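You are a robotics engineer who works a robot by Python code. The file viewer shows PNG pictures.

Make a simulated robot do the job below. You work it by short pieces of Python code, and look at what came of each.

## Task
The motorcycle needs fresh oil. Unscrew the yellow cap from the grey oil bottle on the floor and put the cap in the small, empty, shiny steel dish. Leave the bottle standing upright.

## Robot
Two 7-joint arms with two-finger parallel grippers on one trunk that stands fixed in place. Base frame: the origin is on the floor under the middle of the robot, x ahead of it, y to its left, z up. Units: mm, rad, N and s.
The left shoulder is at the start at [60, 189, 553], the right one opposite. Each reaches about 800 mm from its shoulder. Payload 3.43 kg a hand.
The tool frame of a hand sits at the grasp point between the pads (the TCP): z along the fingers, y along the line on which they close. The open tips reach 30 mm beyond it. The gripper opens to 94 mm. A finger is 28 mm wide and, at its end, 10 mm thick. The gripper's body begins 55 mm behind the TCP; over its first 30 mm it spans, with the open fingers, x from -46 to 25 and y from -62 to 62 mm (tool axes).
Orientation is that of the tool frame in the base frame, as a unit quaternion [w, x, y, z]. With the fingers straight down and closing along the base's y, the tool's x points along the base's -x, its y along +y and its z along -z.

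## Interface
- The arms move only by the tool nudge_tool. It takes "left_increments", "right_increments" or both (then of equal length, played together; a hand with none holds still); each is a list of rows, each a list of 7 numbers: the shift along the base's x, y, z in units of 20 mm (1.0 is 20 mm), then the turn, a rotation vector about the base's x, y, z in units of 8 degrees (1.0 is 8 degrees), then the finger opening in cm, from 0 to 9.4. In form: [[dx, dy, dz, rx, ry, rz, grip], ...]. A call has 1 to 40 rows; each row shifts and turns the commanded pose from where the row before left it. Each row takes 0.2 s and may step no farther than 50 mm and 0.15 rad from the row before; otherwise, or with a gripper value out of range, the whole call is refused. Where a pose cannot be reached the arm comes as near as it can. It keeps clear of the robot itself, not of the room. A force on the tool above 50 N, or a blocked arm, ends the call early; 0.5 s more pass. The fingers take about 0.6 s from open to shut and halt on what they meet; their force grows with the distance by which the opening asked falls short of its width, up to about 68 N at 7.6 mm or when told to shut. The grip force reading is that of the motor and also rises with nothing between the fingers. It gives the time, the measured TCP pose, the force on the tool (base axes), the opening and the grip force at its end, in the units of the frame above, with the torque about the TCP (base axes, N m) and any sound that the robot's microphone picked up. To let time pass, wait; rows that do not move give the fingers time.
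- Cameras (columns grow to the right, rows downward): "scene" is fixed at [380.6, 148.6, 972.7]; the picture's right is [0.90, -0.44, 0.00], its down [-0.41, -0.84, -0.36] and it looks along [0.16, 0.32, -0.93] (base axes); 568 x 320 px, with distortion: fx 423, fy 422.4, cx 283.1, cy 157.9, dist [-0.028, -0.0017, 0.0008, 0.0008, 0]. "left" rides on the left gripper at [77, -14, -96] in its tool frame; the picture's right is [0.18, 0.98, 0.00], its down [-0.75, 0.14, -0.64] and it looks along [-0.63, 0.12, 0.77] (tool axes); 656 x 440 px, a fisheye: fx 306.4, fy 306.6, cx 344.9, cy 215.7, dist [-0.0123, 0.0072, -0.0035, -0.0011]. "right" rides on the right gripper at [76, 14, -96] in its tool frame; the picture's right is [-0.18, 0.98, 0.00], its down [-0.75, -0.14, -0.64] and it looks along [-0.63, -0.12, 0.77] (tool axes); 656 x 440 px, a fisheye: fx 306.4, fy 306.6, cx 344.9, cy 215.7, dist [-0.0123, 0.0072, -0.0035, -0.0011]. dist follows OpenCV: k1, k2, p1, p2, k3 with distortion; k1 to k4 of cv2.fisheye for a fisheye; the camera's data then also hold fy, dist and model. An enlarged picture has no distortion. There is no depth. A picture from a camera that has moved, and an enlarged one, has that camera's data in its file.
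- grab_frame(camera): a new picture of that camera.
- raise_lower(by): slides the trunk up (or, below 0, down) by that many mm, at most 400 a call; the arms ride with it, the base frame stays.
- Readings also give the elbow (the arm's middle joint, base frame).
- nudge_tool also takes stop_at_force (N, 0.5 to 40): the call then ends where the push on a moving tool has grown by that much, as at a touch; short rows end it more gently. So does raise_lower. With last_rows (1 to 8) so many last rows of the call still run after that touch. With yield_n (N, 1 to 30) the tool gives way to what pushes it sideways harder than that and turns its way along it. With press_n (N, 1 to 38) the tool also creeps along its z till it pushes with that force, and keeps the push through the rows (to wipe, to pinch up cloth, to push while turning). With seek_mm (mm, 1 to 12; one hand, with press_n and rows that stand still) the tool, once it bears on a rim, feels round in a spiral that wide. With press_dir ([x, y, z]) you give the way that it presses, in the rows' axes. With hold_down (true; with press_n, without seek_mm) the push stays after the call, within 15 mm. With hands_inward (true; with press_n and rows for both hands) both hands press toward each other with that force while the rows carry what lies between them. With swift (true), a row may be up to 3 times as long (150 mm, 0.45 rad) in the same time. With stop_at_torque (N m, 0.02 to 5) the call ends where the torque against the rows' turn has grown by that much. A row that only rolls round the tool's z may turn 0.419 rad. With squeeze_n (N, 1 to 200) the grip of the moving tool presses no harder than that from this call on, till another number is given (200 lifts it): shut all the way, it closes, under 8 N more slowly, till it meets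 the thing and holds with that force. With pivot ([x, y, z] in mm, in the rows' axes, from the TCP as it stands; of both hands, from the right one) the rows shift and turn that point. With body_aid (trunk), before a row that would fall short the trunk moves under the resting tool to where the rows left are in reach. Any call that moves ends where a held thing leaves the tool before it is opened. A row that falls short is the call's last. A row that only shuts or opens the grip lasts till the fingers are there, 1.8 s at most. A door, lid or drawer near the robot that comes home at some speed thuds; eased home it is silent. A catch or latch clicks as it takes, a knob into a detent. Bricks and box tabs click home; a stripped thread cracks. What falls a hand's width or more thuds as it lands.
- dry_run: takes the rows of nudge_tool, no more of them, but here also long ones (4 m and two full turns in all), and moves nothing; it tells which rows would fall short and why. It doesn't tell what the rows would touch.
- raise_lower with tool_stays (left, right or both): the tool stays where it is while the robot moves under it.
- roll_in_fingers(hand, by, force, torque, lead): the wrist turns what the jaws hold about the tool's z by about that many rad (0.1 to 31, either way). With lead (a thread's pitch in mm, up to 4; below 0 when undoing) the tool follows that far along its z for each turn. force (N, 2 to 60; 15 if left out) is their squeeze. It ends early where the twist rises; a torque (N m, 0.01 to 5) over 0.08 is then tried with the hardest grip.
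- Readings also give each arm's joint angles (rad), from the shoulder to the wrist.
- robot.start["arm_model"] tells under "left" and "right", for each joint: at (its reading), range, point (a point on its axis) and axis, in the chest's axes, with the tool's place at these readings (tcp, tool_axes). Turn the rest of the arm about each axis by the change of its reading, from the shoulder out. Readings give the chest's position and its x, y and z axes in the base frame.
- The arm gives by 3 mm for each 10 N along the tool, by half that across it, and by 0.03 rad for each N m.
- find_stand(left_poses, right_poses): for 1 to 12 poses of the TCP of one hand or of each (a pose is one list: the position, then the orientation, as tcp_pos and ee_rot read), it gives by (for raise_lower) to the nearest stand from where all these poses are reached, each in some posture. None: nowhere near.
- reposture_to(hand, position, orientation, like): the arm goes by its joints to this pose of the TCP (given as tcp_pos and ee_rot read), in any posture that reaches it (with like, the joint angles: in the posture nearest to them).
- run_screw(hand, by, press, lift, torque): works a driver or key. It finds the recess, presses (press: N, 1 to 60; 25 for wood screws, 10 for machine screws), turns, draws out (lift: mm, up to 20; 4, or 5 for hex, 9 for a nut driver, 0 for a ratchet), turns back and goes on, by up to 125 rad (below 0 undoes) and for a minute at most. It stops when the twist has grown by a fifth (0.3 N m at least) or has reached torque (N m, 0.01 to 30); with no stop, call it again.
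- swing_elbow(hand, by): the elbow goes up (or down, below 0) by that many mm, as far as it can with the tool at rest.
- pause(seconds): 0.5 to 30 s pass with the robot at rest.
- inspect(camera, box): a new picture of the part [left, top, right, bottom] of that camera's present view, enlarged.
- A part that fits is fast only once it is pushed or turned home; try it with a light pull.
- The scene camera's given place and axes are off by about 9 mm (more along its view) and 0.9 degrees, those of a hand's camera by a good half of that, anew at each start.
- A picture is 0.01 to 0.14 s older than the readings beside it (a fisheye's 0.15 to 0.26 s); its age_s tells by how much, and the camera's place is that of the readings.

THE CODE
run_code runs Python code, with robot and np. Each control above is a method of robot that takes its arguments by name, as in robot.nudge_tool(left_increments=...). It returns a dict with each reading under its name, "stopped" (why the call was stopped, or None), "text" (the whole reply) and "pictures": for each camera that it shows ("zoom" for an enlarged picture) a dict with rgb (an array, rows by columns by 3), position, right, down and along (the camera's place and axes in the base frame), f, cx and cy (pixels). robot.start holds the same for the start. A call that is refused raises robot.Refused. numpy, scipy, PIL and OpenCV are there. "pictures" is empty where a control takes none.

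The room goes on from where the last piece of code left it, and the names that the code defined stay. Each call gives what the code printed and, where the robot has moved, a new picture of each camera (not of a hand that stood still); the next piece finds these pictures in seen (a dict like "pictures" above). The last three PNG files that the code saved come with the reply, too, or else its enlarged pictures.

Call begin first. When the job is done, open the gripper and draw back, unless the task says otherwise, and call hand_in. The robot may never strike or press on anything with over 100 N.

Request:
begin()

```text
The code runs in /workdir/runs/start0.
time_s: 0.0
left_tcp_pos: [294.2, 379.1, 393.5]
left_ee_rot: [0.0, 0.0, 1.0, -0.001]
left_ft_force: [0.6, -0.1, 0.7]
left_wrist_torque: [-0.01, -0.02, 0.0]
left_opening: 94.2
left_finger_force: 0.0
left_joint angles: [0.686, 0.0, 0.702, 1.885, 0.0, 0.553, -0.686]
left_elbow: [159.4, 270.2, 812.8]
right_tcp_pos: [410.2, 52.6, 349.2]
right_ee_rot: [0.0, 0.0, 1.0, 0.0]
right_ft_force: [0.0, 0.0, -0.4]
right_wrist_torque: [-0.01, 0.03, 0.0]
right_opening: 93.8
right_finger_force: 0.0
right_joint angles: [-0.602, 0.546, 0.428, 1.518, 0.0, 0.648, 0.602]
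right_elbow: [249.6, -54.2, 748.5]
trunk travel left (down, up): [-125.0, 865.0]
chest position: [0.7, 1.0, 552.1]
chest axes: [[1.0, -0.0002, -0.0012], [0.0002, 1.0, -0.0012], [0.0012, 0.0012, 1.0]]
at 0 s; pictures: scene, right, left
```

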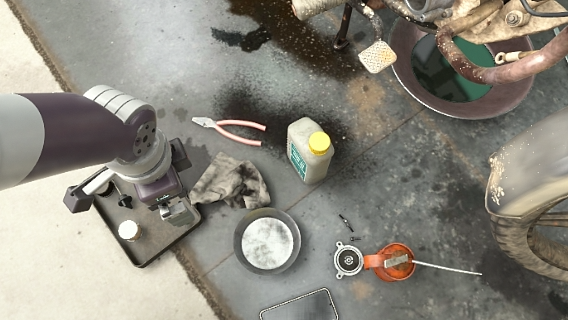

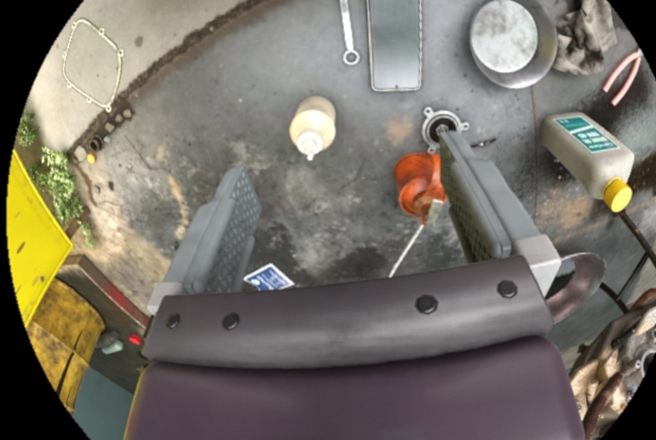

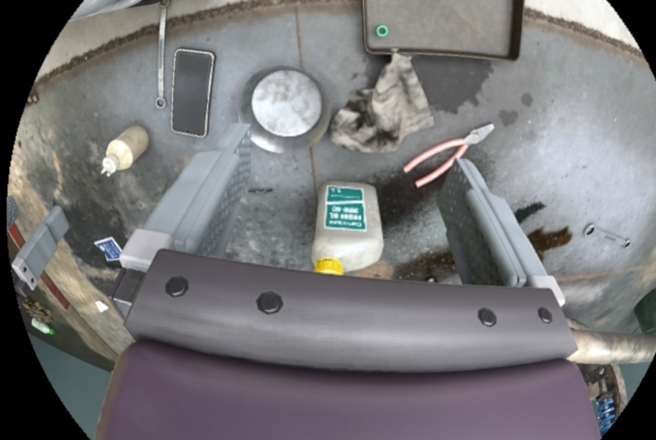

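```python
import pprint
s=robot.start
print(s.keys())
for k,v in s['pictures'].items():
    print(k,{a:(b if a!='rgb' else b.shape) for a,b in v.items()})
pprint.pprint(s['arm_model'])
r=robot.inspect(camera='scene',box=[200,90,400,300])
print({a:(b if a!='rgb' else b.shape) for a,b in r['pictures']['zoom'].items()})
r=robot.inspect(camera='scene',box=[270,100,350,200])
r=robot.inspect(camera='left',box=[230,50,420,290])
```

```text
dict_keys(['stopped', 'text', 'time_s', 'left_tcp_pos', 'left_ee_rot', 'left_ft_force', 'left_wrist_torque', 'left_opening', 'left_finger_force', 'left_joint angles', 'left_elbow', 'right_tcp_pos', 'right_ee_rot', 'right_ft_force', 'right_wrist_torque', 'right_opening', 'right_finger_force', 'right_joint angles', 'right_elbow', 'trunk travel left (down, up)', 'chest position', 'chest axes', 'pictures', 'arm_model'])
scene {'position': array([380.6, 148.6, 972.7]), 'right': array([ 0.8984, -0.4393,  0.    ]), 'down': array([-0.4096, -0.8376, -0.3614]), 'along': array([ 0.1587,  0.3246, -0.9324]), 'f': 423.0, 'cx': 283.1, 'cy': 157.9, 'fy': 422.4, 'dist': array([-0.028 , -0.0017,  0.0008,  0.0008,  0.    ]), 'model': 'radial', 'age_s': 0.023, 'rgb': (320, 568, 3)}
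right {'position': array([334.1,  66.7, 445.3]), 'right': array([0.1841, 0.9829, 0.001 ]), 'down': array([ 0.7543, -0.1419,  0.6409]), 'along': array([ 0.6301, -0.1173, -0.7676]), 'f': 306.4, 'cx': 344.9, 'cy': 215.7, 'fy': 306.6, 'dist': array([-0.0123,  0.0072, -0.0035, -0.0011]), 'model': 'fisheye', 'age_s': 0.179, 'rgb': (440, 656, 3)}
left {'position': array([216.8, 365.4, 490. ]), 'right': array([-0.183 ,  0.9831, -0.001 ]), 'down': array([0.7542, 0.1411, 0.6413]), 'along': array([ 0.6306,  0.1166, -0.7672]), 'f': 306.4, 'cx': 344.9, 'cy': 215.7, 'fy': 306.6, 'dist': array([-0.0123,  0.0072, -0.0035, -0.0011]), 'model': 'fisheye', 'age_s': 0.223, 'rgb': (440, 656, 3)}
{'left': {'at': [0.68539, -0.00035, 0.70232, 1.88548, 0.0, 0.55379, -0.68557],
          'axis': [[-0.0012, -0.0012, 1.0],
                   [-0.6329, 0.7742, 0.0002],
                   [-0.6329, 0.7742, 0.0002],
                   [-0.6329, 0.7742, 0.0002],
                   [-0.4083, -0.334, 0.8495],
                   [-0.6329, 0.7743, 0.0002],
                   [-0.0013, -0.0014, 1.0]],
          'point': [[59.5, 188.3, -99.3],
                    [59.4, 188.2, 0.7],
                    [59.1, 187.9, 159.5],
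                    [158.9, 269.5, 258.5],
                    [217.1, 317.0, 203.3],
                    [292.2, 378.5, 47.0],
                    [292.3, 378.6, -23.0]],
          'range': [[-2.25147, 2.25147],
                    [-0.31416, 2.70526],
                    [-0.45379, 1.65806],
                    [0.03491, 2.56563],
                    [-2.86234, 2.86234],
                    [-2.00713, 0.95993],
                    [-3.00197, 3.00197]],
          'slides': [False, False, False, False, False, False, False],
          'tcp': [292.4, 378.8, -158.0],
          'tool_axes': [[-1.0, 0.0002, -0.0013],
                        [0.0002, 1.0, 0.0014],
                        [0.0013, 0.0014, -1.0]]},
 'right': {'at': [-0.60301,
                  0.54559,
                  0.4283,
                  1.51861,
                  0.00052,
                  0.64839,
                  0.60266],
           'axis': [[0.0012, 0.0012, -1.0],
                    [-0.5671, 0.8237, 0.0003],
                    [-0.5671, 0.8237, 0.0003],
                    [-0.5671, 0.8237, 0.0003],
                    [0.4988, 0.3438, -0.7956],
                    [-0.5667, 0.8239, 0.0007],
                    [0.0016, 0.0019, -1.0]],
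           'point': [[59.5, -189.4, -99.8],
                     [59.4, -189.5, 0.2],
                     [127.1, -142.9, 136.1],
                     [251.2, -57.5, 196.9],
                     [317.1, -12.1, 149.0],
                     [408.9, 51.1, 2.7],
                     [409.0, 51.3, -67.3]],
           'range': [[-2.25147, 2.25147],
                     [-0.31416, 2.70526],
                     [-0.45379, 1.65806],
                     [0.03491, 2.56563],
                     [-2.86234, 2.86234],
                     [-2.00713, 0.95993],
                     [-3.00197, 3.00197]],
           'slides': [False, False, False, False, False, False, False],
           'tcp': [409.2, 51.5, -202.3],
           'tool_axes': [[-1.0, 0.0001, -0.0016],
                         [0.0001, 1.0, 0.0019],
                         [0.0016, 0.0019, -1.0]]}}
{'position': array([380.6, 148.6, 972.7]), 'right': array([ 0.8984, -0.4393,  0.    ]), 'down': array([-0.4096, -0.8376, -0.3614]), 'along': array([ 0.1587,  0.3246, -0.9324]), 'f': 639.5, 'cx': 258.3, 'cy': 103.0, 'age_s': 0.023, 'rgb': (319, 568, 3)}
at 0 s; pictures: 002_zoom.png, 003_zoom.png, 004_zoom.png
```

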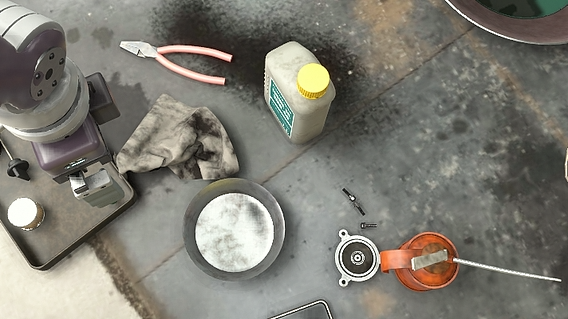

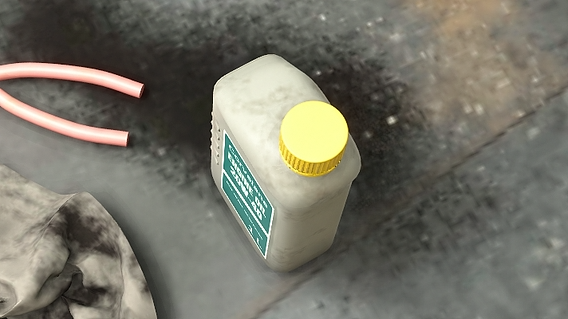

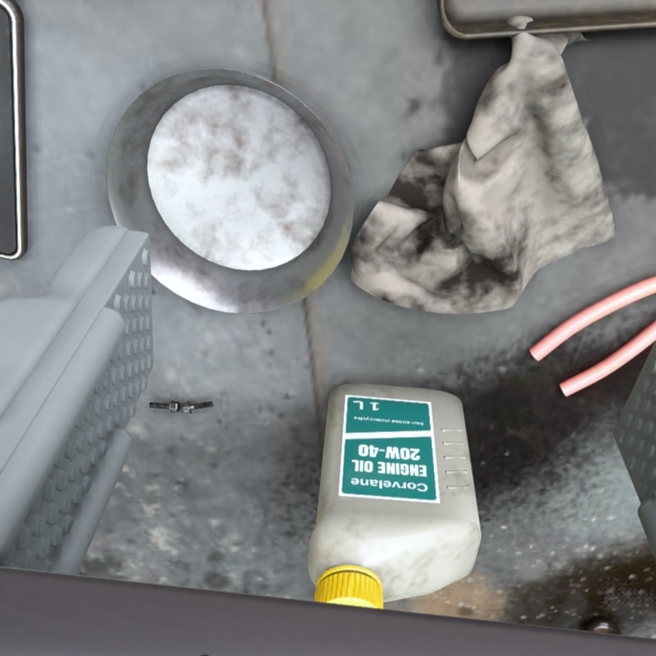

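```python
import cv2
from PIL import Image
from scipy.spatial.transform import Rotation as Rot
def camR(c): return np.array([c['right'],c['down'],c['along']]).T
def ray(c,u,v):
    K=np.array([[c['f'],0,c['cx']],[0,c.get('fy',c['f']),c['cy']],[0,0,1.]])
    p=np.array([[[u,v]]],float)
    m=c.get('model')
    if m=='fisheye': x=cv2.fisheye.undistortPoints(p,K,np.array(c['dist'],float))[0,0]
    elif m=='radial': x=cv2.undistortPoints(p,K,np.array(c['dist'],float))[0,0]
    else: x=np.array([(u-c['cx'])/c['f'],(v-c['cy'])/c.get('fy',c['f'])])
    d=camR(c)@np.array([x[0],x[1],1.]); return np.array(c['position'],float),d/np.linalg.norm(d)
def proj(c,P):
    P=np.atleast_2d(np.array(P,float))
    q=(P-np.array(c['position']))@camR(c)
    K=np.array([[c['f'],0,c['cx']],[0,c.get('fy',c['f']),c['cy']],[0,0,1.]])
    m=c.get('model')
    if m=='fisheye':
        r=np.hypot(q[:,0],q[:,1]); th=np.arctan2(r,q[:,2]); k=c['dist']
        td=th*(1+k[0]*th**2+k[1]*th**4+k[2]*th**6+k[3]*th**8)
        x=q[:,:2]/np.maximum(r,1e-9)[:,None]*td[:,None]
        return x*[K[0,0],K[1,1]]+[K[0,2],K[1,2]]
    d=np.array(c['dist'],float) if m=='radial' else np.zeros(5)
    return cv2.projectPoints(q.reshape(-1,1,3),np.zeros(3),np.zeros(3),K,d)[0][:,0]
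def onz(c,u,v,z=0):
    o,d=ray(c,u,v); return o+d*(z-o[2])/d[2]
def tri(obs):
    A=np.zeros((3,3));b=np.zeros(3);rs=[]
    for c,u,v in obs:
        o,d=ray(c,u,v);M=np.eye(3)-np.outer(d,d);A+=M;b+=M@o;rs.append((o,M))
    P=np.linalg.solve(A,b)
    return P,[np.linalg.norm(M@(P-o)) for o,M in rs]
np.set_printoptions(precision=2,suppress=True)
P0=robot.start['pictures']
zs=robot.inspect(camera='scene',box=[270,100,350,200])['pictures']['zoom']
zr=robot.inspect(camera='right',box=[520,90,656,230])['pictures']['zoom']
zl=robot.inspect(camera='left',box=[290,170,400,290])['pictures']['zoom']
print(tri([(P0['scene'],319.5,141),(P0['right'],619,197)]))
print('dish',tri([(P0['scene'],267,243),(P0['right'],504,35),(P0['left'],287,102)]))
print(onz(P0['scene'],267,243),onz(P0['right'],504,35),onz(P0['left'],287,102))
```

```text
(array([593.01, 426.93, 183.6 ]), [np.float64(5.453507254044888), np.float64(5.453507254044939)])
dish (array([408.24, 307.29, -18.32]), [np.float64(17.558276074507322), np.float64(6.884575170391286), np.float64(12.32863711266541)])
[421.1  315.49   0.  ] [398.67 296.44   0.  ] [394.39 299.68   0.  ]
at 0 s; pictures: 005_zoom.png, 006_zoom.png, 007_zoom.png
```

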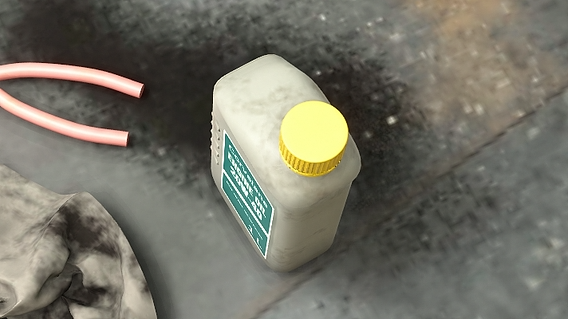

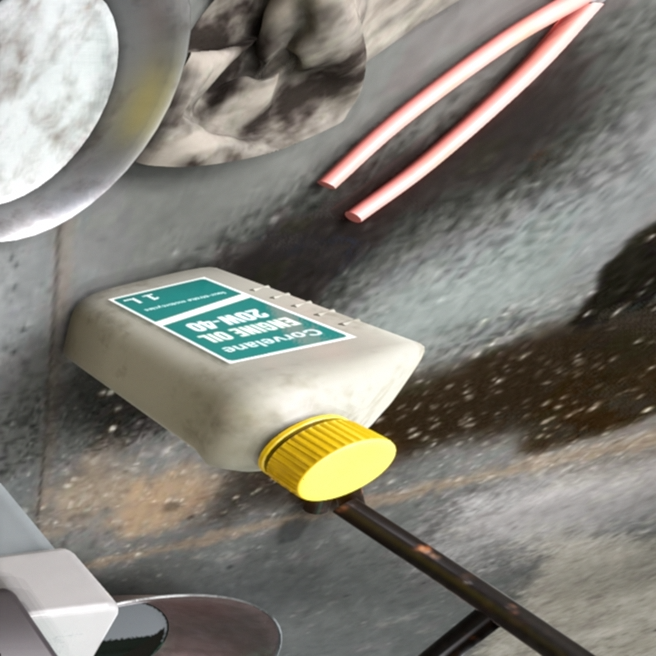

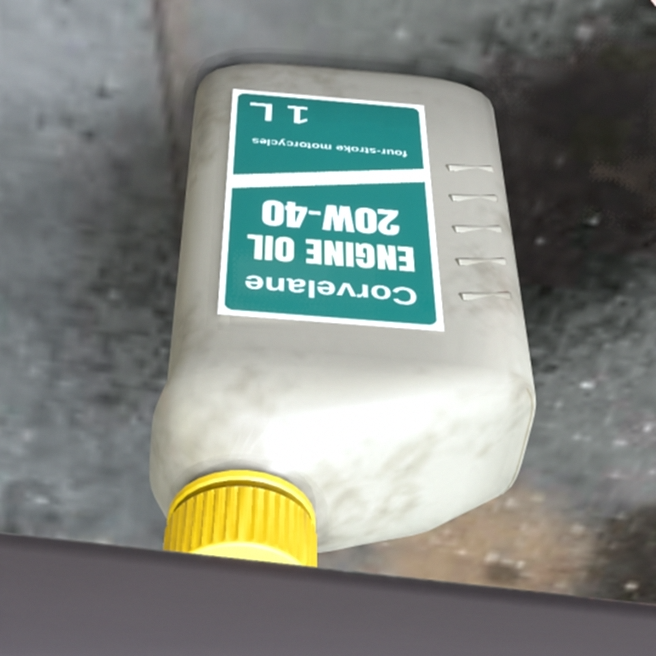

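```python
S=P0['scene'];Rc=P0['right'];Lc=P0['left']
for n,(u,v) in dict(oilcan=(396,262),cover=(348,260),phone=(298,310),rag=(230,182),pliers=(230,130),stand=(341,43),pan=(460,70),tray=(150,220),bolt=(346,222)).items():
    print(n,onz(S,u,v))
print('peg',[onz(S,377,57,z) for z in (200,300)])
print('fender',[onz(S,490,190,z) for z in (300,400,500)])
print('whitebottle base',onz(Rc,316,115),onz(Lc,135,140))
print('white top',tri([(Rc,311,153),(Lc,107,169)]))
print('phone',[onz(Rc,u,v) for u,v in[(372,90),(421,90)]],[onz(Lc,u,v) for u,v in[(174,50),(214,52),(206,137),(172,132)]])
print('wrench',onz(Rc,351,58),onz(Lc,162,102))
# label corners
print('label tl',tri([(zs,225,133),(zr,354,338),(zl,444,331)]))
print('label tr',tri([(zs,275,208),(zr,229,362),(zl,218,314)]))
print('label br',tri([(zs,265,259),(zr,109,299),(zl,233,89)]))
print('label bl',tri([(zs,222,189),(zr,207,278),(zl,424,104)]))
print('hand only')
for a,b in [((354,338),(444,331)),((229,362),(218,314)),((109,299),(233,89)),((207,278),(424,104))]:
    print(tri([(zr,*a),(zl,*b)]))
print('cap',tri([(zs,314,131),(zr,347,468)]))
Image.fromarray(S['rgb']).resize((1704,960),Image.LANCZOS).save('s.png')
```

```text
oilcan [664.21 148.71   0.  ]
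cover [569.03 200.45   0.  ]
phone [419.44 154.71   0.  ]
rag [403.52 487.43   0.  ]
pliers [458.64 614.54   0.  ]
stand [839.92 723.6    0.  ]
pan [1087.19  506.66    0.  ]
tray [197.52 483.99   0.  ]
bolt [607.38 278.71   0.  ]
peg [array([797.97, 539.24, 200.  ]), array([743.95, 488.69, 300.  ])]
fender [array([779.63, 179.86, 300.  ]), array([720.31, 175.21, 400.  ]), array([660.99, 170.57, 500.  ])]
whitebottle base [493.69  -7.89   0.  ] [499.84 -20.46   0.  ]
white top (array([494.21,  -5.03, 121.54]), [np.float64(2.1488086485850015), np.float64(2.148808648585034)])
phone [array([469.27,  82.56,   0.  ]), array([479.35, 156.12,   0.  ])] [array([314.29,  89.46,   0.  ]), array([317.24, 166.64,   0.  ]), array([479.35, 150.5 ,   0.  ]), array([475.16,  76.15,   0.  ])]
wrench [415.35  60.69   0.  ] [413.59  59.3    0.  ]
label tl (array([551.33, 469.31, 119.25]), [np.float64(7.9988075734696364), np.float64(7.134621366810927), np.float64(5.894770172822228)])
label tr (array([555.8 , 401.65, 120.18]), [np.float64(10.169636574546244), np.float64(7.777866273829861), np.float64(8.177702663720986)])
label br (array([554.98, 402.14,   1.81]), [np.float64(12.110205697270853), np.float64(7.150815862688816), np.float64(10.019703456562084)])
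label bl (array([550.98, 470.58,   0.71]), [np.float64(10.742098755471936), np.float64(7.440485953837066), np.float64(9.232358221780025)])
hand only
(array([538.93, 460.79, 129.15]), [np.float64(0.10437317762350148), np.float64(0.10437317762356234)])
(array([541.67, 392.58, 131.16]), [np.float64(0.9361301753617015), np.float64(0.9361301753619604)])
(array([540.3 , 391.7 ,  17.28]), [np.float64(0.05608932247217059), np.float64(0.05608932247211763)])
(array([535.95, 459.15,  16.91]), [np.float64(1.169516261310154), np.float64(1.1695162613101084)])
cap (array([589.93, 424.08, 192.36]), [np.float64(6.046741254383146), np.float64(6.046741254383173)])
at 0 s; pictures: s.png
```

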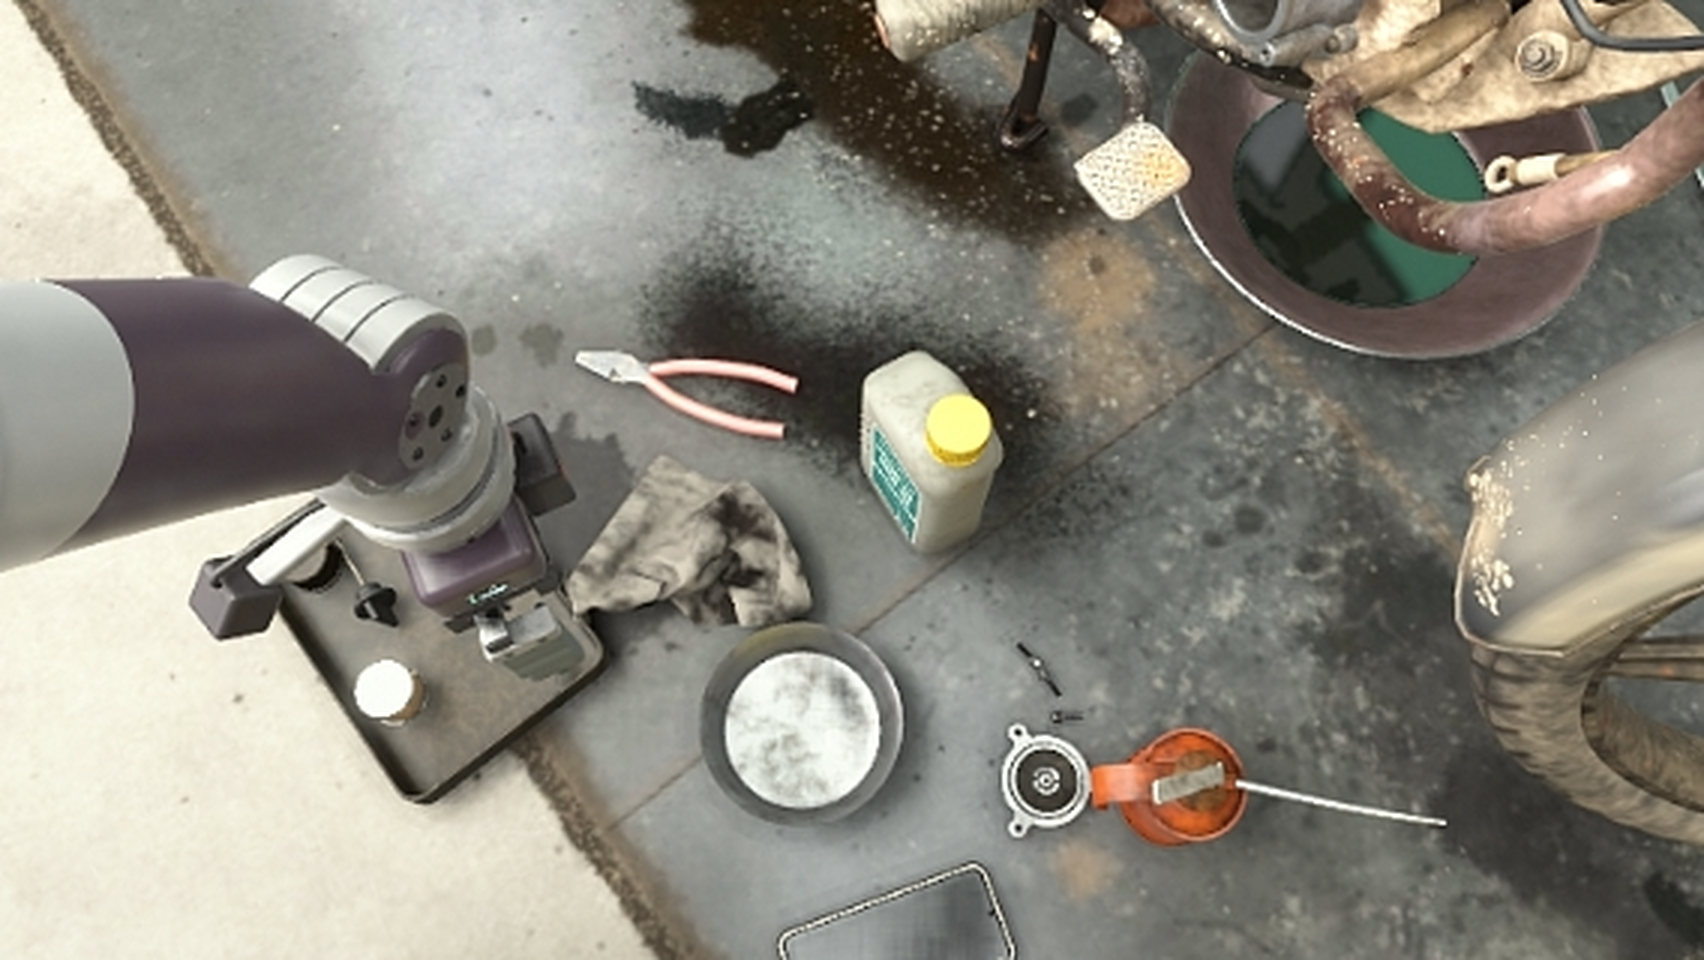

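```python
from scipy.optimize import least_squares
from scipy.spatial.transform import Slerp
AM=robot.start['arm_model']
last=dict(robot.start)
def q2R(q): return Rot.from_quat([q[1],q[2],q[3],q[0]])
def R2q(R):
    q=R.as_quat(); return [float(q[3]),float(q[0]),float(q[1]),float(q[2])]
def upd(r):
    for k,v in r.items():
        if k not in('pictures',): last[k]=v
    return r
def pose(h): return np.array(last[h+'_tcp_pos'],float),q2R(last[h+'_ee_rot'])
cmd={h:pose(h) for h in('left','right')}
grip={'left':9.4,'right':9.4}
def fk(h,q,chest=None):
    m=AM[h]; R=np.eye(3); t=np.zeros(3); pts=[]
    for i in range(7):
        a=np.array(m['axis'][i]);a/=np.linalg.norm(a);p=np.array(m['point'][i])
        pts.append(R@p+t)
        Ri=Rot.from_rotvec(a*(q[i]-m['at'][i])).as_matrix()
        t=t+R@(p-Ri@p); R=R@Ri
    c=np.array(last['chest position'] if chest is None else chest)
    return R@np.array(m['tcp'])+t+c, R@np.array(m['tool_axes']).T, np.array(pts)+c
def ik(h,P,R,chest=None,q0=None,n=12):
    rg=np.array(AM[h]['range']);best=[]
    rng=np.random.default_rng(0)
    for k in range(n):
        s=np.array(q0 if q0 is not None else last[h+'_joint angles']) if k==0 else rng.uniform(rg[:,0],rg[:,1])
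        s=np.clip(s,rg[:,0]+1e-3,rg[:,1]-1e-3)
        def f(q):
            p,M,_=fk(h,q,chest)
            return np.r_[p-P,200*Rot.from_matrix(M@R.as_matrix().T).as_rotvec(),0.02*(q-s)]
        o=least_squares(f,s,bounds=(rg[:,0],rg[:,1]))
        e=np.linalg.norm(o.fun[:6])
        best.append((e,o.x))
        if e<0.5 and k==0: break
    best.sort(key=lambda x:x[0]);return best[0]
def mkR(z,y):
    z=np.array(z,float);z/=np.linalg.norm(z);y=np.array(y,float);y-=z*(y@z);y/=np.linalg.norm(y)
    return Rot.from_matrix(np.array([np.cross(y,z),y,z]).T)
def rows_to(h,P,R=None,g=None,step=25,astep=0.1,start=None,n=None):
    p0,R0=start if start is not None else pose(h)
    if R is None:R=R0
    if g is None:g=grip[h]
    d=np.array(P,float)-p0; rv=(R*R0.inv()).as_rotvec()
    if n is None: n=int(max(1,np.ceil(np.linalg.norm(d)/step),np.ceil(np.linalg.norm(rv)/astep)))
    return [[*map(float,d/n/20),*map(float,np.degrees(rv)/n/8),float(g)] for _ in range(n)]
def show(h=None):
    for k in ([h] if h else ['left','right']):
        p,R=pose(k);M=R.as_matrix()
        print(k,'p',p,'z',M[:,2].round(3).tolist(),'y',M[:,1].round(3).tolist(),'F',last[k+'_ft_force'],'T',last[k+'_wrist_torque'],'open',last[k+'_opening'],'gf',last[k+'_finger_force'],'q',last[k+'_joint angles'])
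    print('  stopped',last['stopped'],'t',last['time_s'],'chest',last['chest position'])
def go(h,P,R=None,g=None,step=25,astep=0.1,quiet=False,**kw):
    rows=rows_to(h,P,R,g,step,astep)
    if g is not None: grip[h]=g
    while rows:
        r=upd(robot.nudge_tool(**{h+'_increments':rows[:40]},**kw)); rows=rows[40:]
        if r['stopped']: break
    if not quiet: show(h)
    return r
print(fk('left',last['left_joint angles'])[0],fk('right',last['right_joint angles'])[0])
r=go('left',[450,420,360])
print(r['text'])
V=[]
V.append(robot.inspect(camera='left',box=[230,80,440,290])['pictures']['zoom'])
```

```text
[293.3  380.2  394.17] [410.46  52.29 349.85]
left p [447.6 417.4 362. ] z [0.0, -0.002, -1.0] y [0.0, 1.0, -0.002] F [-1.3, 0.0, 0.4] T [0.0, 0.01, -0.02] open 94.2 gf 0.1 q [0.534, 0.527, 0.525, 1.319, 0.0, 0.77, -0.536]
  stopped None t 2.5 chest [1.0, 1.0, 552.1]
time_s: 2.5
left_tcp_pos: [447.6, 417.4, 362.0]
left_ee_rot: [0.0, 0.0, 1.0, -0.001]
left_ft_force: [-1.3, 0.0, 0.4]
left_wrist_torque: [0.0, 0.01, -0.02]
left_opening: 94.2
left_finger_force: 0.1
left_joint angles: [0.534, 0.527, 0.525, 1.319, 0.0, 0.77, -0.536]
left_elbow: [262.5, 309.2, 737.9]
right_tcp_pos: [410.6, 52.9, 349.4]
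right_ee_rot: [-0.001, 0.0, 1.0, -0.001]
right_ft_force: [-0.3, 0.0, 0.4]
right_wrist_torque: [0.0, 0.01, 0.02]
right_opening: 93.8
right_finger_force: 0.0
right_joint angles: [-0.604, 0.546, 0.428, 1.517, 0.0, 0.651, 0.604]
right_elbow: [251.0, -56.0, 750.1]
left joints allow a turn about the tool's z of: [2.443, -3.491]
trunk travel left (down, up): [-125.0, 865.0]
chest position: [1.0, 1.0, 552.1]
chest axes: [[1.0, 0.0, -0.0016], [0.0, 1.0, -0.0013], [0.0016, 0.0013, 1.0]]
at 2 s; pictures: scene, left, 009_zoom.png
```

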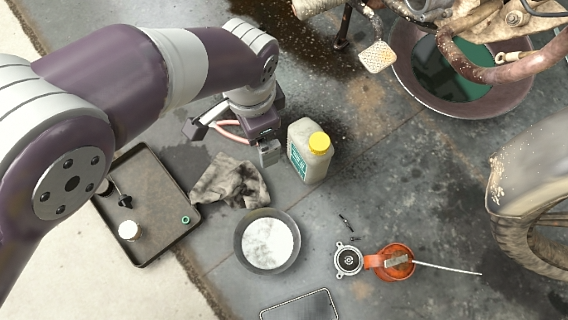

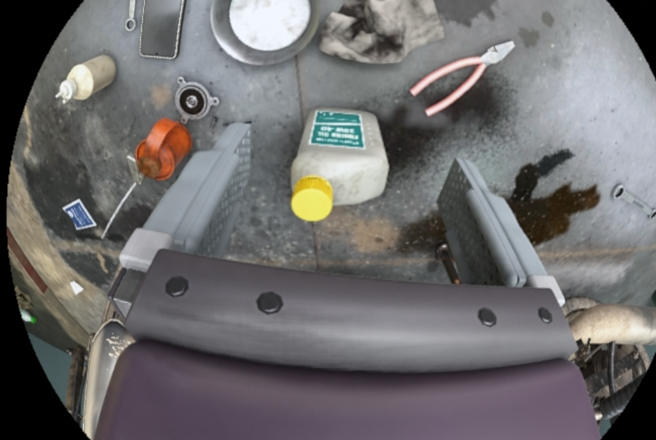

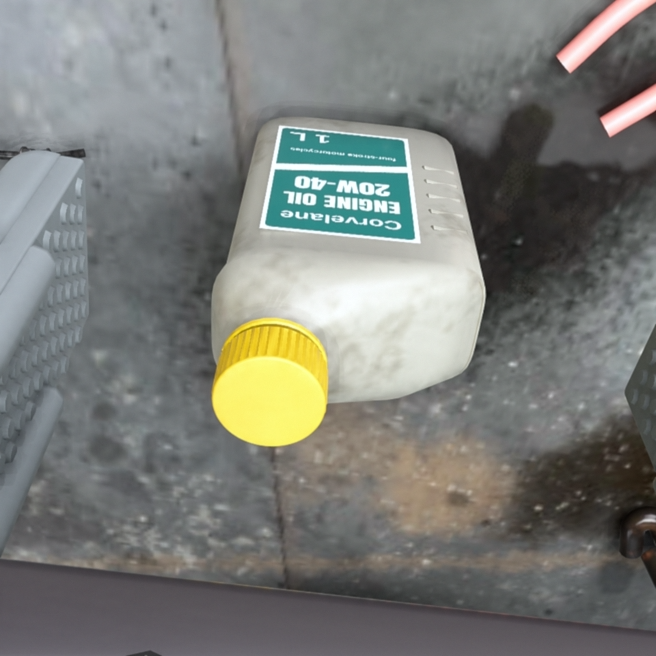

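```python
z1=V[0]
print('cap top',tri([(z1,269,401),(zr,347,468)]))
for a,b,c in [((354,338),(444,331),(419,243)),((229,362),(218,314),(260,228)),((109,299),(233,89),(279,126)),((207,278),(424,104),(411,139))]:
    print(tri([(zr,*a),(zl,*b),(z1,*c)]))
capP=tri([(z1,269,401),(zr,347,468)])[0]
print('cap edges',[onz(z1,u,v,capP[2]) for u,v in[(212,398),(326,404),(270,446),(270,356)]])
print('shoulder corner',tri([(z1,485,283),(zr,424,349),(zl,535,395)]))
print('base',[onz(z1,u,v,5) for u,v in[(258,135),(455,150)]],[onz(zr,u,v,3) for u,v in[(66,345),(80,298),(205,268)]])
print('scene zoom top', [onz(zs,u,v,140) for u,v in[(216,80),(272,55),(360,160),(290,205)]], onz(zs,314,131,capP[2]))
low=np.array([1,1,552.1-120])
for tilt in (30,45,55,60,70):
    t=np.radians(tilt)
    for sgn in (1,-1):
      for ysg in (1,-1):
        R=mkR([0,sgn*np.sin(t),-np.cos(t)],[ysg,0,0])
        P=np.array([570,430-sgn*15,100.])
        e,q=ik('left',P,R,low,n=8)
        print(tilt,sgn,ysg,'camside',R.as_matrix()[:,0].round(2),round(e,1),q)
```

```text
cap top (array([568.13, 404.34, 207.89]), [np.float64(0.8442981800440372), np.float64(0.8442981800439717)])
(array([535.39, 458.52, 131.12]), [np.float64(2.0839389023067123), np.float64(2.077261228852266), np.float64(3.273541725761951)])
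(array([539.08, 391.26, 132.61]), [np.float64(1.0663753217967542), np.float64(2.2893954303820356), np.float64(2.3808128722203317)])
(array([537.86, 390.39,  19.48]), [np.float64(1.3601955617181762), np.float64(1.435485578633873), np.float64(2.110353563057444)])
(array([533.46, 458.37,  18.28]), [np.float64(2.8301067924001835), np.float64(0.1877036227039915), np.float64(2.962793044633072)])
cap edges [array([569.54, 383.43, 207.89]), array([564.56, 425.55, 207.89]), array([589.1 , 407.33, 207.89]), array([546.69, 402.48, 207.89])]
shoulder corner (array([542.59, 487.58, 144.13]), [np.float64(3.777464347260488), np.float64(1.91702151845184), np.float64(2.82660438195227)])
base [array([548.11, 378.8 ,   5.  ]), array([536.75, 485.08,   5.  ])] [array([582.07, 379.94,   3.  ]), array([541.94, 379.22,   3.  ]), array([535.25, 467.77,   3.  ])]
scene zoom top [array([566.97, 502.09, 140.  ]), array([610.06, 502.21, 140.  ]), array([627.14, 406.93, 140.  ]), array([570.38, 399.03, 140.  ])] [590.75 415.39 207.89]
30 1 1 camside [0.   0.87 0.5 ] 0.0 [ 0.24  1.27  0.3   0.81 -0.75  0.79 -1.26]
30 1 -1 camside [ 0.   -0.87 -0.5 ] 0.0 [ 0.24  1.19  0.59  0.5  -0.69  0.86  1.79]
30 -1 1 camside [ 0.    0.87 -0.5 ] 33.5 [ 0.61  1.82 -0.22  0.34 -2.71 -1.4   0.87]
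30 -1 -1 camside [ 0.   -0.87  0.5 ] 33.5 [ 0.61  1.82 -0.22  0.34 -2.71 -1.4  -2.27]
45 1 1 camside [0.   0.71 0.71] 0.0 [ 0.16  1.33  0.32  0.76 -1.06  0.93 -0.97]
45 1 -1 camside [ 0.   -0.71 -0.71] 0.0 [ 0.16  1.4   0.15  0.9   2.06 -0.91 -0.93]
45 -1 1 camside [ 0.    0.71 -0.71] 56.7 [ 0.67  1.85 -0.22  0.34 -2.53 -1.5   0.81]
45 -1 -1 camside [ 0.   -0.71  0.71] 56.8 [ 0.67  1.85 -0.22  0.34 -2.53 -1.5  -2.33]
55 1 1 camside [0.   0.57 0.82] 0.0 [ 0.11  1.36  0.57  0.39  1.98 -1.09  2.19]
55 1 -1 camside [ 0.   -0.57 -0.82] 0.0 [ 0.11  1.47  0.16  0.83  1.92 -1.04 -0.82]
55 -1 1 camside [ 0.    0.57 -0.82] 72.6 [ 0.7   1.87 -0.22  0.34 -2.42 -1.56  0.8 ]
55 -1 -1 camside [ 0.   -0.57  0.82] 72.7 [ 0.71  1.88 -0.22  0.34 -2.42 -1.56 -2.34]
60 1 1 camside [0.   0.5  0.87] 0.0 [ 0.09  1.43  0.56  0.31  1.92 -1.16  2.2 ]
60 1 -1 camside [ 0.   -0.5  -0.87] 0.0 [ 0.09  1.53  0.15  0.78  1.86 -1.12 -0.78]
60 -1 1 camside [ 0.    0.5  -0.87] 80.5 [ 0.72  1.89 -0.22  0.34 -2.36 -1.59  0.8 ]
60 -1 -1 camside [ 0.   -0.5   0.87] 80.6 [ 0.72  1.89 -0.22  0.34 -2.36 -1.59 -2.35]
70 1 1 camside [0.   0.34 0.94] 0.0 [ 0.06  1.64  0.47  0.13  1.81 -1.31  2.19]
70 1 -1 camside [ 0.   -0.34 -0.94] 0.0 [ 0.06  1.67  0.1   0.65  1.76 -1.27 -0.76]
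70 -1 1 camside [ 0.    0.34 -0.94] 96.1 [ 0.75  1.92 -0.22  0.34 -2.25 -1.65  0.8 ]
70 -1 -1 camside [ 0.   -0.34  0.94] 96.1 [ 0.75  1.92 -0.22  0.34 -2.25 -1.65 -2.34]
at 2 s; pictures: none, as the robot has not moved
```

```python
L1=seen['left']
za=robot.inspect(camera='left',box=[90,70,240,240])['pictures']['zoom']
zb=robot.inspect(camera='right',box=[370,90,510,280])['pictures']['zoom']
zc=robot.inspect(camera='right',box=[150,0,450,200])['pictures']['zoom']
```

```text
at 2 s; pictures: 011_zoom.png, 012_zoom.png, 013_zoom.png
```

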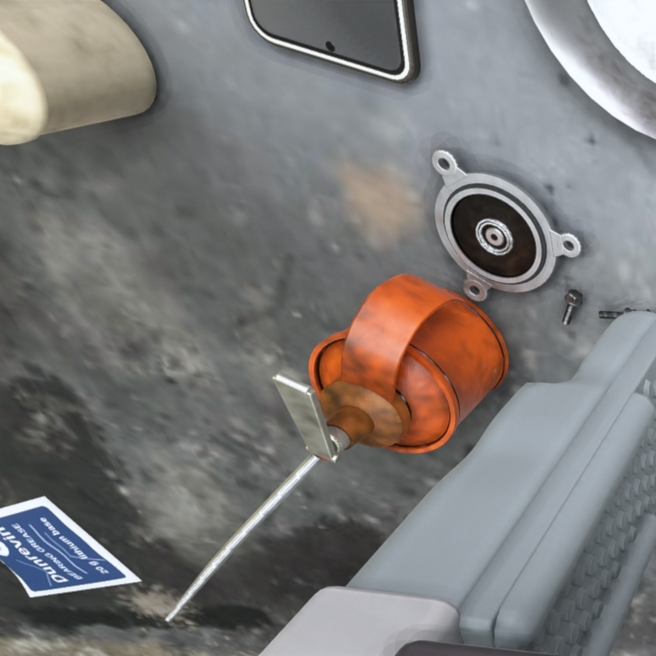

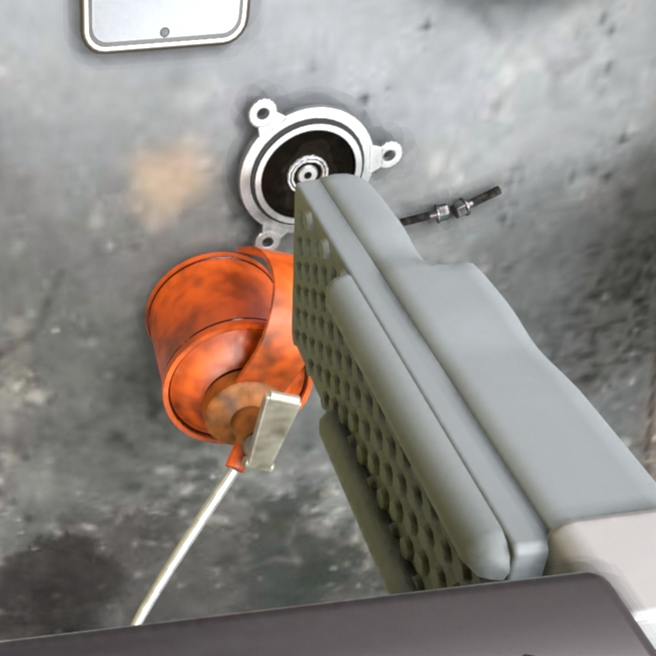

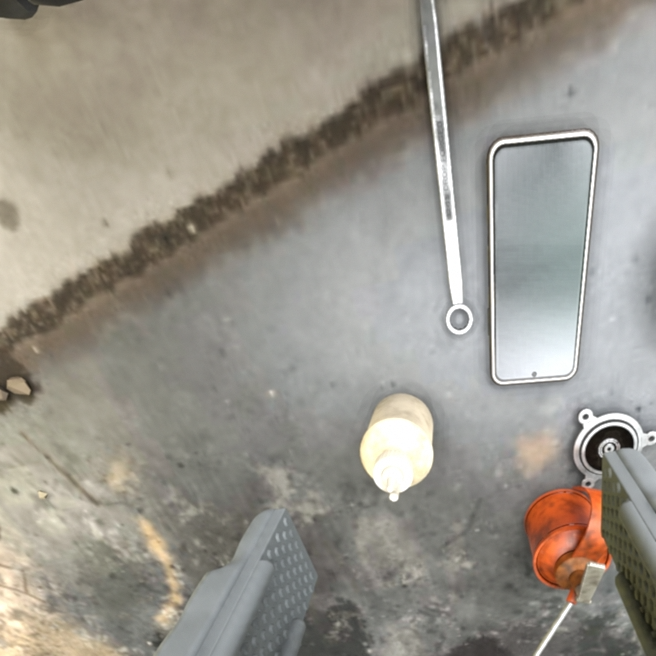

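```python
print('lever tip',tri([(za,292,383),(zb,284,397)]),'lever base',tri([(za,325,457),(zb,259,467)]))
print('handle',tri([(za,380,330),(zb,292,300)]))
print('cover',tri([(za,494,236),(zb,308,173)]))
print('spout tip',tri([(za,168,621),(zc,500,720)]), tri([(za,168,621),(S,481,274)]))
print('white',onz(zc,400,420),onz(zc,394,497,122), 'wrench',onz(zc,459,319),onz(zc,428,0),'base',onz(zc,40,5,0),onz(zc,40,5,100))
print('dish rim L1',[onz(L1,u,v,35) for u,v in[(211,15),(265,65),(320,10)]])
yaw=np.radians(3.1)
def Rside(az,tilt):
    t=np.radians(tilt);a=np.radians(az)
    return mkR([np.cos(a)*np.sin(t),np.sin(a)*np.sin(t),-np.cos(t)],[-np.sin(a),np.cos(a),0])
print(Rside(93,65).as_matrix())
q=last['left_joint angles']
for P,az,tilt in [([450,420,360],0,0),([480,350,300],45,30),([540,300,220],80,55),([570,320,140],93,65),([568,403,100],93,65),([568,403,250],93,65),([520,300,260],50,65),([450,150,260],0,65),([380,-40,260],-40,65),([380,-70,100],-40,65)]:
    e,q=ik('left',np.array(P,float),Rside(az,tilt),low,q0=q,n=1)
    print(P,az,round(e,1),q,fk('left',q,low)[2][[3,5]].round(0).tolist())
print(robot.find_stand(left_poses=[[568,403,100]+R2q(Rside(93,65)),[380,-70,100]+R2q(Rside(-40,65))],right_poses=[[380,-70,215,0,0,1,0],[400,300,80,0,0,1,0]]))
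for P in ([380,-70,215],[400,300,60],[400,300,100],[390,280,60]):
  for tilt in (0,20,35,50):
    e,q=ik('right',np.array(P,float),Rside(55,tilt),low,n=3);print(P,tilt,round(e,1),q)
```

```text
lever tip (array([579.91, 141.77, 143.88]), [np.float64(0.11679469976203613), np.float64(0.11679469976190943)]) lever base (array([630.16, 133.97, 131.74]), [np.float64(0.9222928499309521), np.float64(0.9222928499309117)])
handle (array([569.33, 157.16,  93.51]), [np.float64(2.982504646484209), np.float64(2.9825046464842293)])
cover (array([544.23, 183.66,  14.38]), [np.float64(0.49954420920103143), np.float64(0.49954420920097087)])
spout tip (array([732.16,  44.18, 172.48]), [np.float64(0.8285537153585655), np.float64(0.8285537153583334)]) (array([731.99,  56.21, 179.95]), [np.float64(9.23516346767276), np.float64(9.235163467672782)])
white [487.24  -8.16   0.  ] [502.31  -6.86 122.  ] wrench [414.27  61.19   0.  ] [243.58  71.63   0.  ] base [ 202.21 -159.79    0.  ] [ 231.92 -108.86  100.  ]
dish rim L1 [array([400.8 , 223.12,  35.  ]), array([470.36, 308.83,  35.  ]), array([383.8 , 372.66,  35.  ])]
[[ 0.02 -1.   -0.05]
 [-0.42 -0.05  0.91]
 [-0.91  0.   -0.42]]
[450, 420, 360] 0 5.8 [ 0.53  0.68 -0.22  1.69  0.    0.96 -0.54] [[234.0, 292.0, 683.0], [444.0, 416.0, 563.0]]
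[480, 350, 300] 45 0.0 [ 0.25  0.02  0.93  1.46 -0.78  0.37  1.22] [[208.0, 227.0, 656.0], [408.0, 278.0, 478.0]]
[540, 300, 220] 80 9.3 [-0.11  1.14 -0.22  1.74 -1.32  0.96  2.57] [[351.0, 158.0, 567.0], [505.0, 142.0, 343.0]]
[570, 320, 140] 93 56.6 [-0.04  1.41 -0.22  1.45 -1.31  0.96  2.63] [[377.0, 175.0, 484.0], [536.0, 168.0, 263.0]]
[568, 403, 100] 93 42.9 [ 0.11  1.57 -0.22  1.26 -1.4   0.96  2.57] [[380.0, 223.0, 432.0], [545.0, 241.0, 216.0]]
[568, 403, 250] 93 46.7 [ 0.11  1.16 -0.22  1.57 -1.37  0.96  2.47] [[353.0, 222.0, 561.0], [539.0, 243.0, 362.0]]
[520, 300, 260] 50 0.0 [-0.09  0.35  0.96  1.49 -2.    0.96  2.79] [[277.0, 169.0, 589.0], [401.0, 158.0, 347.0]]
[450, 150, 260] 0 11.1 [-0.24 -0.31  1.56  1.65 -2.81  0.89  3.  ] [[169.0, 163.0, 602.0], [267.0, 139.0, 348.0]]
[380, -40, 260] -40 33.6 [-0.77 -0.31  1.55  1.66 -2.86  0.89  3.  ] [[141.0, 111.0, 603.0], [212.0, 42.0, 349.0]]
[380, -70, 100] -40 34.9 [-0.81  0.42  1.66  0.97 -2.86  0.96  3.  ] [[188.0, 53.0, 470.0], [229.0, 10.0, 204.0]]
{'stopped': None, 'text': 'by: None', 'by': None, 'pictures': {}}
[380, -70, 215] 0 0.0 [-0.36  0.34  0.56  1.82 -0.    0.42 -0.6 ]
[380, -70, 215] 20 0.0 [-0.22  0.49  0.24  2.24 -1.21 -0.25  0.48]
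[380, -70, 215] 35 0.0 [-0.09  0.29  0.66  2.1  -0.98 -0.56  0.13]
[380, -70, 215] 50 0.0 [ 0.04  0.27  0.88  2.02 -0.99 -0.89 -0.03]
[400, 300, 60] 0 20.0 [-0.96  1.76 -0.21  0.56  0.    0.96  0.  ]
[400, 300, 60] 20 0.0 [-0.96  1.38  0.2   0.81 -0.    0.41  0.01]
[400, 300, 60] 35 0.0 [-0.96  1.25  0.36  0.99  0.03 -0.07 -0.03]
[400, 300, 60] 50 0.0 [-0.96  1.22  0.52  1.    0.01 -0.47 -0.  ]
[400, 300, 100] 0 17.2 [-0.96  1.63 -0.21  0.7   0.    0.96  0.  ]
[400, 300, 100] 20 0.0 [-0.96  1.25  0.24  0.89 -0.    0.42  0.01]
[400, 300, 100] 35 0.0 [-0.96  1.13  0.36  1.09  0.04 -0.05 -0.04]
[400, 300, 100] 50 0.0 [-0.96  1.07  0.56  1.09  0.01 -0.45 -0.  ]
[390, 280, 60] 0 7.1 [-0.96  1.72 -0.21  0.65  0.    0.96 -0.  ]
[390, 280, 60] 20 0.0 [-0.96  1.27  0.3   0.92  0.    0.31 -0.01]
[390, 280, 60] 35 0.0 [-0.96  1.15  0.47  1.04 -0.01 -0.14  0.01]
[390, 280, 60] 50 0.0 [-0.96  1.15  0.6   1.07 -0.   -0.54  0.  ]
at 2 s; pictures: scene
```

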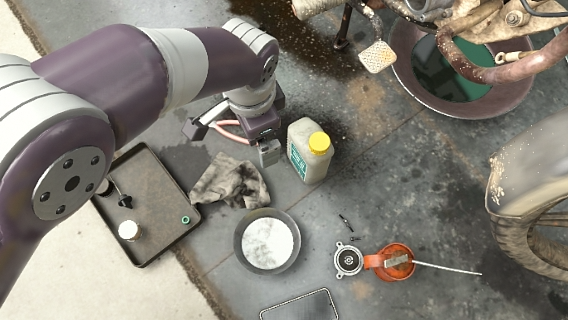

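```python
def simpath(h,wps,chest,q=None,start=None,verbose=True):
    q=np.array(last[h+'_joint angles'] if q is None else q); p0,R0=start or pose(h)
    for P,R in wps:
        P=np.array(P,float);rv=(R*R0.inv()).as_rotvec()
        n=int(max(1,np.linalg.norm(P-p0)/30,np.linalg.norm(rv)/0.1));em=0
        for i in range(1,n+1):
            e,q=ik(h,p0+(P-p0)*i/n,Rot.from_rotvec(rv*i/n)*R0,chest,q0=q,n=1);em=max(em,e)
        if verbose: print(P,round(em,1),q,fk(h,q,chest)[2][[3,5]].round(0).tolist())
        p0,R0=P,R
    return q,(p0,R0)
q,st=simpath('left',[([500,400,340],Rside(25,65))],np.array(last['chest position']))
q,st=simpath('left',[([500,400,340],Rside(25,65)),([540,380,300],Rside(60,65)),([570,375,260],Rside(93,65)),([568,403,100],Rside(93,65)),([568,403,290],Rside(93,65)),([520,300,290],Rside(50,65)),([470,150,290],Rside(0,65)),([400,-70,290],Rside(-40,65)),([400,-70,100],Rside(-40,65))],low,q,st)
print(robot.find_stand(left_poses=[[568,403,100]+R2q(Rside(93,65)),[400,-70,100]+R2q(Rside(-40,65))],right_poses=[[400,-70,215,0,0,1,0],[400,300,60]+R2q(Rside(55,20))]))
```

```text
[500. 400. 340.] 19.0 [ 0.53  0.03  1.66  1.01  2.86  0.68 -2.97] [[196.0, 269.0, 659.0], [324.0, 345.0, 430.0]]
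[500. 400. 340.] 12.8 [ 0.51 -0.31  1.45  1.33  2.86  0.46 -2.92] [[156.0, 242.0, 619.0], [327.0, 337.0, 429.0]]
[540. 380. 300.] 83.6 [ 0.08  0.07  1.57  0.69  1.52 -0.85 -0.93] [[227.0, 202.0, 546.0], [447.0, 219.0, 387.0]]
[570. 375. 260.] 0.0 [ 0.    0.91  0.9   0.32  1.97 -1.39 -1.04] [[332.0, 189.0, 460.0], [580.0, 189.0, 347.0]]
[568. 403. 100.] 0.0 [ 0.05  1.59  0.47  0.17  1.92 -1.31 -0.96] [[343.0, 205.0, 325.0], [578.0, 217.0, 187.0]]
[568. 403. 290.] 0.0 [ 0.05  0.82  0.88  0.42  1.95 -1.35 -1.07] [[329.0, 204.0, 487.0], [578.0, 217.0, 377.0]]
[520. 300. 290.] 0.0 [-0.09 -0.09  1.6   0.96  1.39 -0.86 -0.74] [[205.0, 176.0, 566.0], [401.0, 158.0, 377.0]]
[470. 150. 290.] 0.0 [-0.17 -0.31  1.43  1.7   0.22 -0.82 -0.07] [[167.0, 170.0, 622.0], [284.0, 150.0, 377.0]]
[400. -70. 290.] 0.0 [-0.62 -0.24  1.38  1.67 -0.1  -0.81  0.04] [[159.0, 119.0, 622.0], [258.0, 49.0, 377.0]]
[400. -70. 100.] 0.0 [-0.62  0.56  1.54  1.03 -0.08 -1.12  0.  ] [[227.0, 71.0, 457.0], [258.0, 49.0, 187.0]]
{'stopped': None, 'text': 'by: None', 'by': None, 'pictures': {}}
at 2 s; pictures: scene
```

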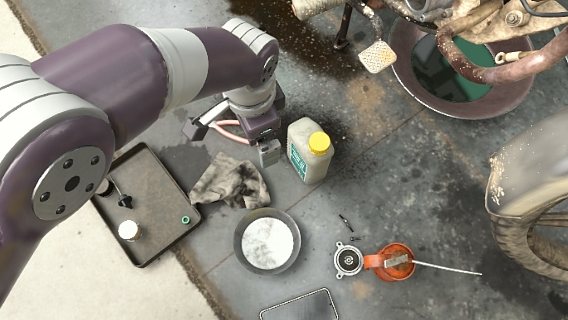

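```python
for tilt in (45,55,60,65,70):
  for z in (100,120):
    print(tilt,z,robot.find_stand(left_poses=[[568,403,z]+R2q(Rside(93,tilt))])['text'])
for P,az in [([400,-70,100],-40),([400,-70,100],-30),([420,-100,100],-40)]:
    print(P,az,robot.find_stand(left_poses=[P+R2q(Rside(az,65))])['text'])
print(robot.find_stand(right_poses=[[400,-70,215,0,0,1,0]])['text'])
for t in (20,30,40): print(t,robot.find_stand(right_poses=[[400,300,60]+R2q(Rside(55,t))])['text'])
```

```text
45 100 by: -100.0
45 120 by: -100.0
55 100 by: None
55 120 by: -100.0
60 100 by: None
60 120 by: None
65 100 by: None
65 120 by: None
70 100 by: None
70 120 by: None
[400, -70, 100] -40 by: None
[400, -70, 100] -30 by: None
[420, -100, 100] -40 by: 0.0
by: 0.0
20 by: -100.0
30 by: -100.0
40 by: -100.0
at 2 s; pictures: scene
```

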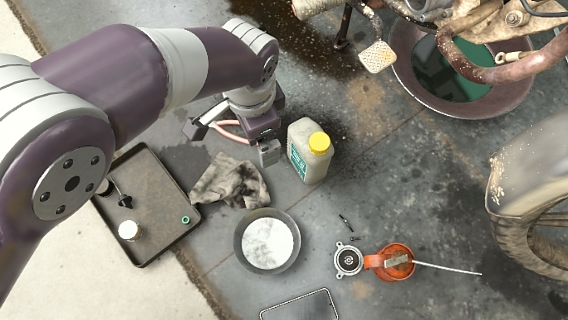

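```python
Rdown=Rside(0,0)
r=go('right',[370,-60,440],Rside(20,0))
r=go('left',[450,420,420],Rside(30.6,0))
r=go('left',[530,467,440],Rside(30.6,55))
r=upd(robot.raise_lower(by=-125)); show()
def dry(h,wps,start=None):
    rows=[];st=start or pose(h)
    for P,R in wps:
        rows+=rows_to(h,P,R,start=st,n=1); st=(np.array(P,float),R)
    r=robot.dry_run(**{h+'_increments':rows}); print(r['text']); return r
for t in (55,60,65):
    print('tilt',t)
    dry('left',[([550,400,300],Rside(60,t)),([570,380,280],Rside(93,t)),([569,385,130],Rside(93,t)),([568,400,105],Rside(93,t)),([568,400,280],Rside(93,t)),([540,300,290],Rside(50,t)),([500,150,290],Rside(0,t)),([420,-100,290],Rside(-40,t)),([420,-100,105],Rside(-40,t))])
```

```text
right p [367.6 -57.8 440.6] z [-0.002, -0.0, -1.0] y [-0.343, 0.939, 0.0] F [-1.1, -0.2, -0.1] T [0.01, 0.0, -0.01] open 93.8 gf 0.1 q [-0.4, 0.115, 0.436, 1.878, 0.002, 0.712, 0.047]
  stopped None t 4.9 chest [0.8, 0.8, 552.1]
left p [453.9 422.  415.9] z [-0.001, 0.002, -1.0] y [-0.511, 0.859, 0.002] F [-0.2, -0.3, 0.1] T [-0.02, 0.01, 0.0] open 94.2 gf 0.1 q [0.534, 0.475, 0.454, 1.3, -0.002, 0.911, 0.003]
  stopped None t 6.6 chest [0.9, 0.8, 552.1]
left p [528.8 466.2 441.1] z [0.705, 0.417, -0.574] y [-0.507, 0.862, 0.004] F [0.4, -0.3, 0.2] T [0.0, -0.04, 0.0] open 94.2 gf 0.1 q [0.534, 0.236, 0.792, 1.494, 0.0, -0.342, -0.005]
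  stopped None t 9.0 chest [0.8, 0.8, 552.1]
left p [528.  465.2 315.3] z [0.704, 0.416, -0.576] y [-0.508, 0.862, 0.002] F [0.9, 0.5, 0.0] T [0.0, -0.03, 0.01] open 94.2 gf 0.0 q [0.532, 0.253, 0.768, 1.515, 0.005, -0.354, -0.007]
right p [369.2 -59.3 315.4] z [-0.002, 0.002, -1.0] y [-0.343, 0.939, 0.002] F [-1.0, -1.2, 0.4] T [0.0, -0.01, 0.0] open 93.8 gf 0.0 q [-0.398, 0.11, 0.457, 1.862, 0.002, 0.712, 0.047]
  stopped None t 11.2 chest [0.8, -0.4, 430.7]
tilt 55
left hand would fall short: row 8, 9 (row 8: the arm would meet the other arm; short by 74.0 mm and 0.209 rad; another posture of the arm reaches the last pose; with body_aid the robot looks for a place from which the rows are in reach)
tilt 60
left hand would fall short: row 8, 9 (row 8: the arm would meet the other arm; short by 65.0 mm and 0.175 rad; another posture of the arm reaches the last pose; with body_aid the robot looks for a place from which the rows are in reach)
tilt 65
left hand would fall short: row 8, 9 (row 8: the arm would meet the other arm; short by 55.0 mm and 0.157 rad; another posture of the arm reaches the last pose; with body_aid the robot looks for a place from which the rows are in reach)
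at 11 s; pictures: scene, right, left
```

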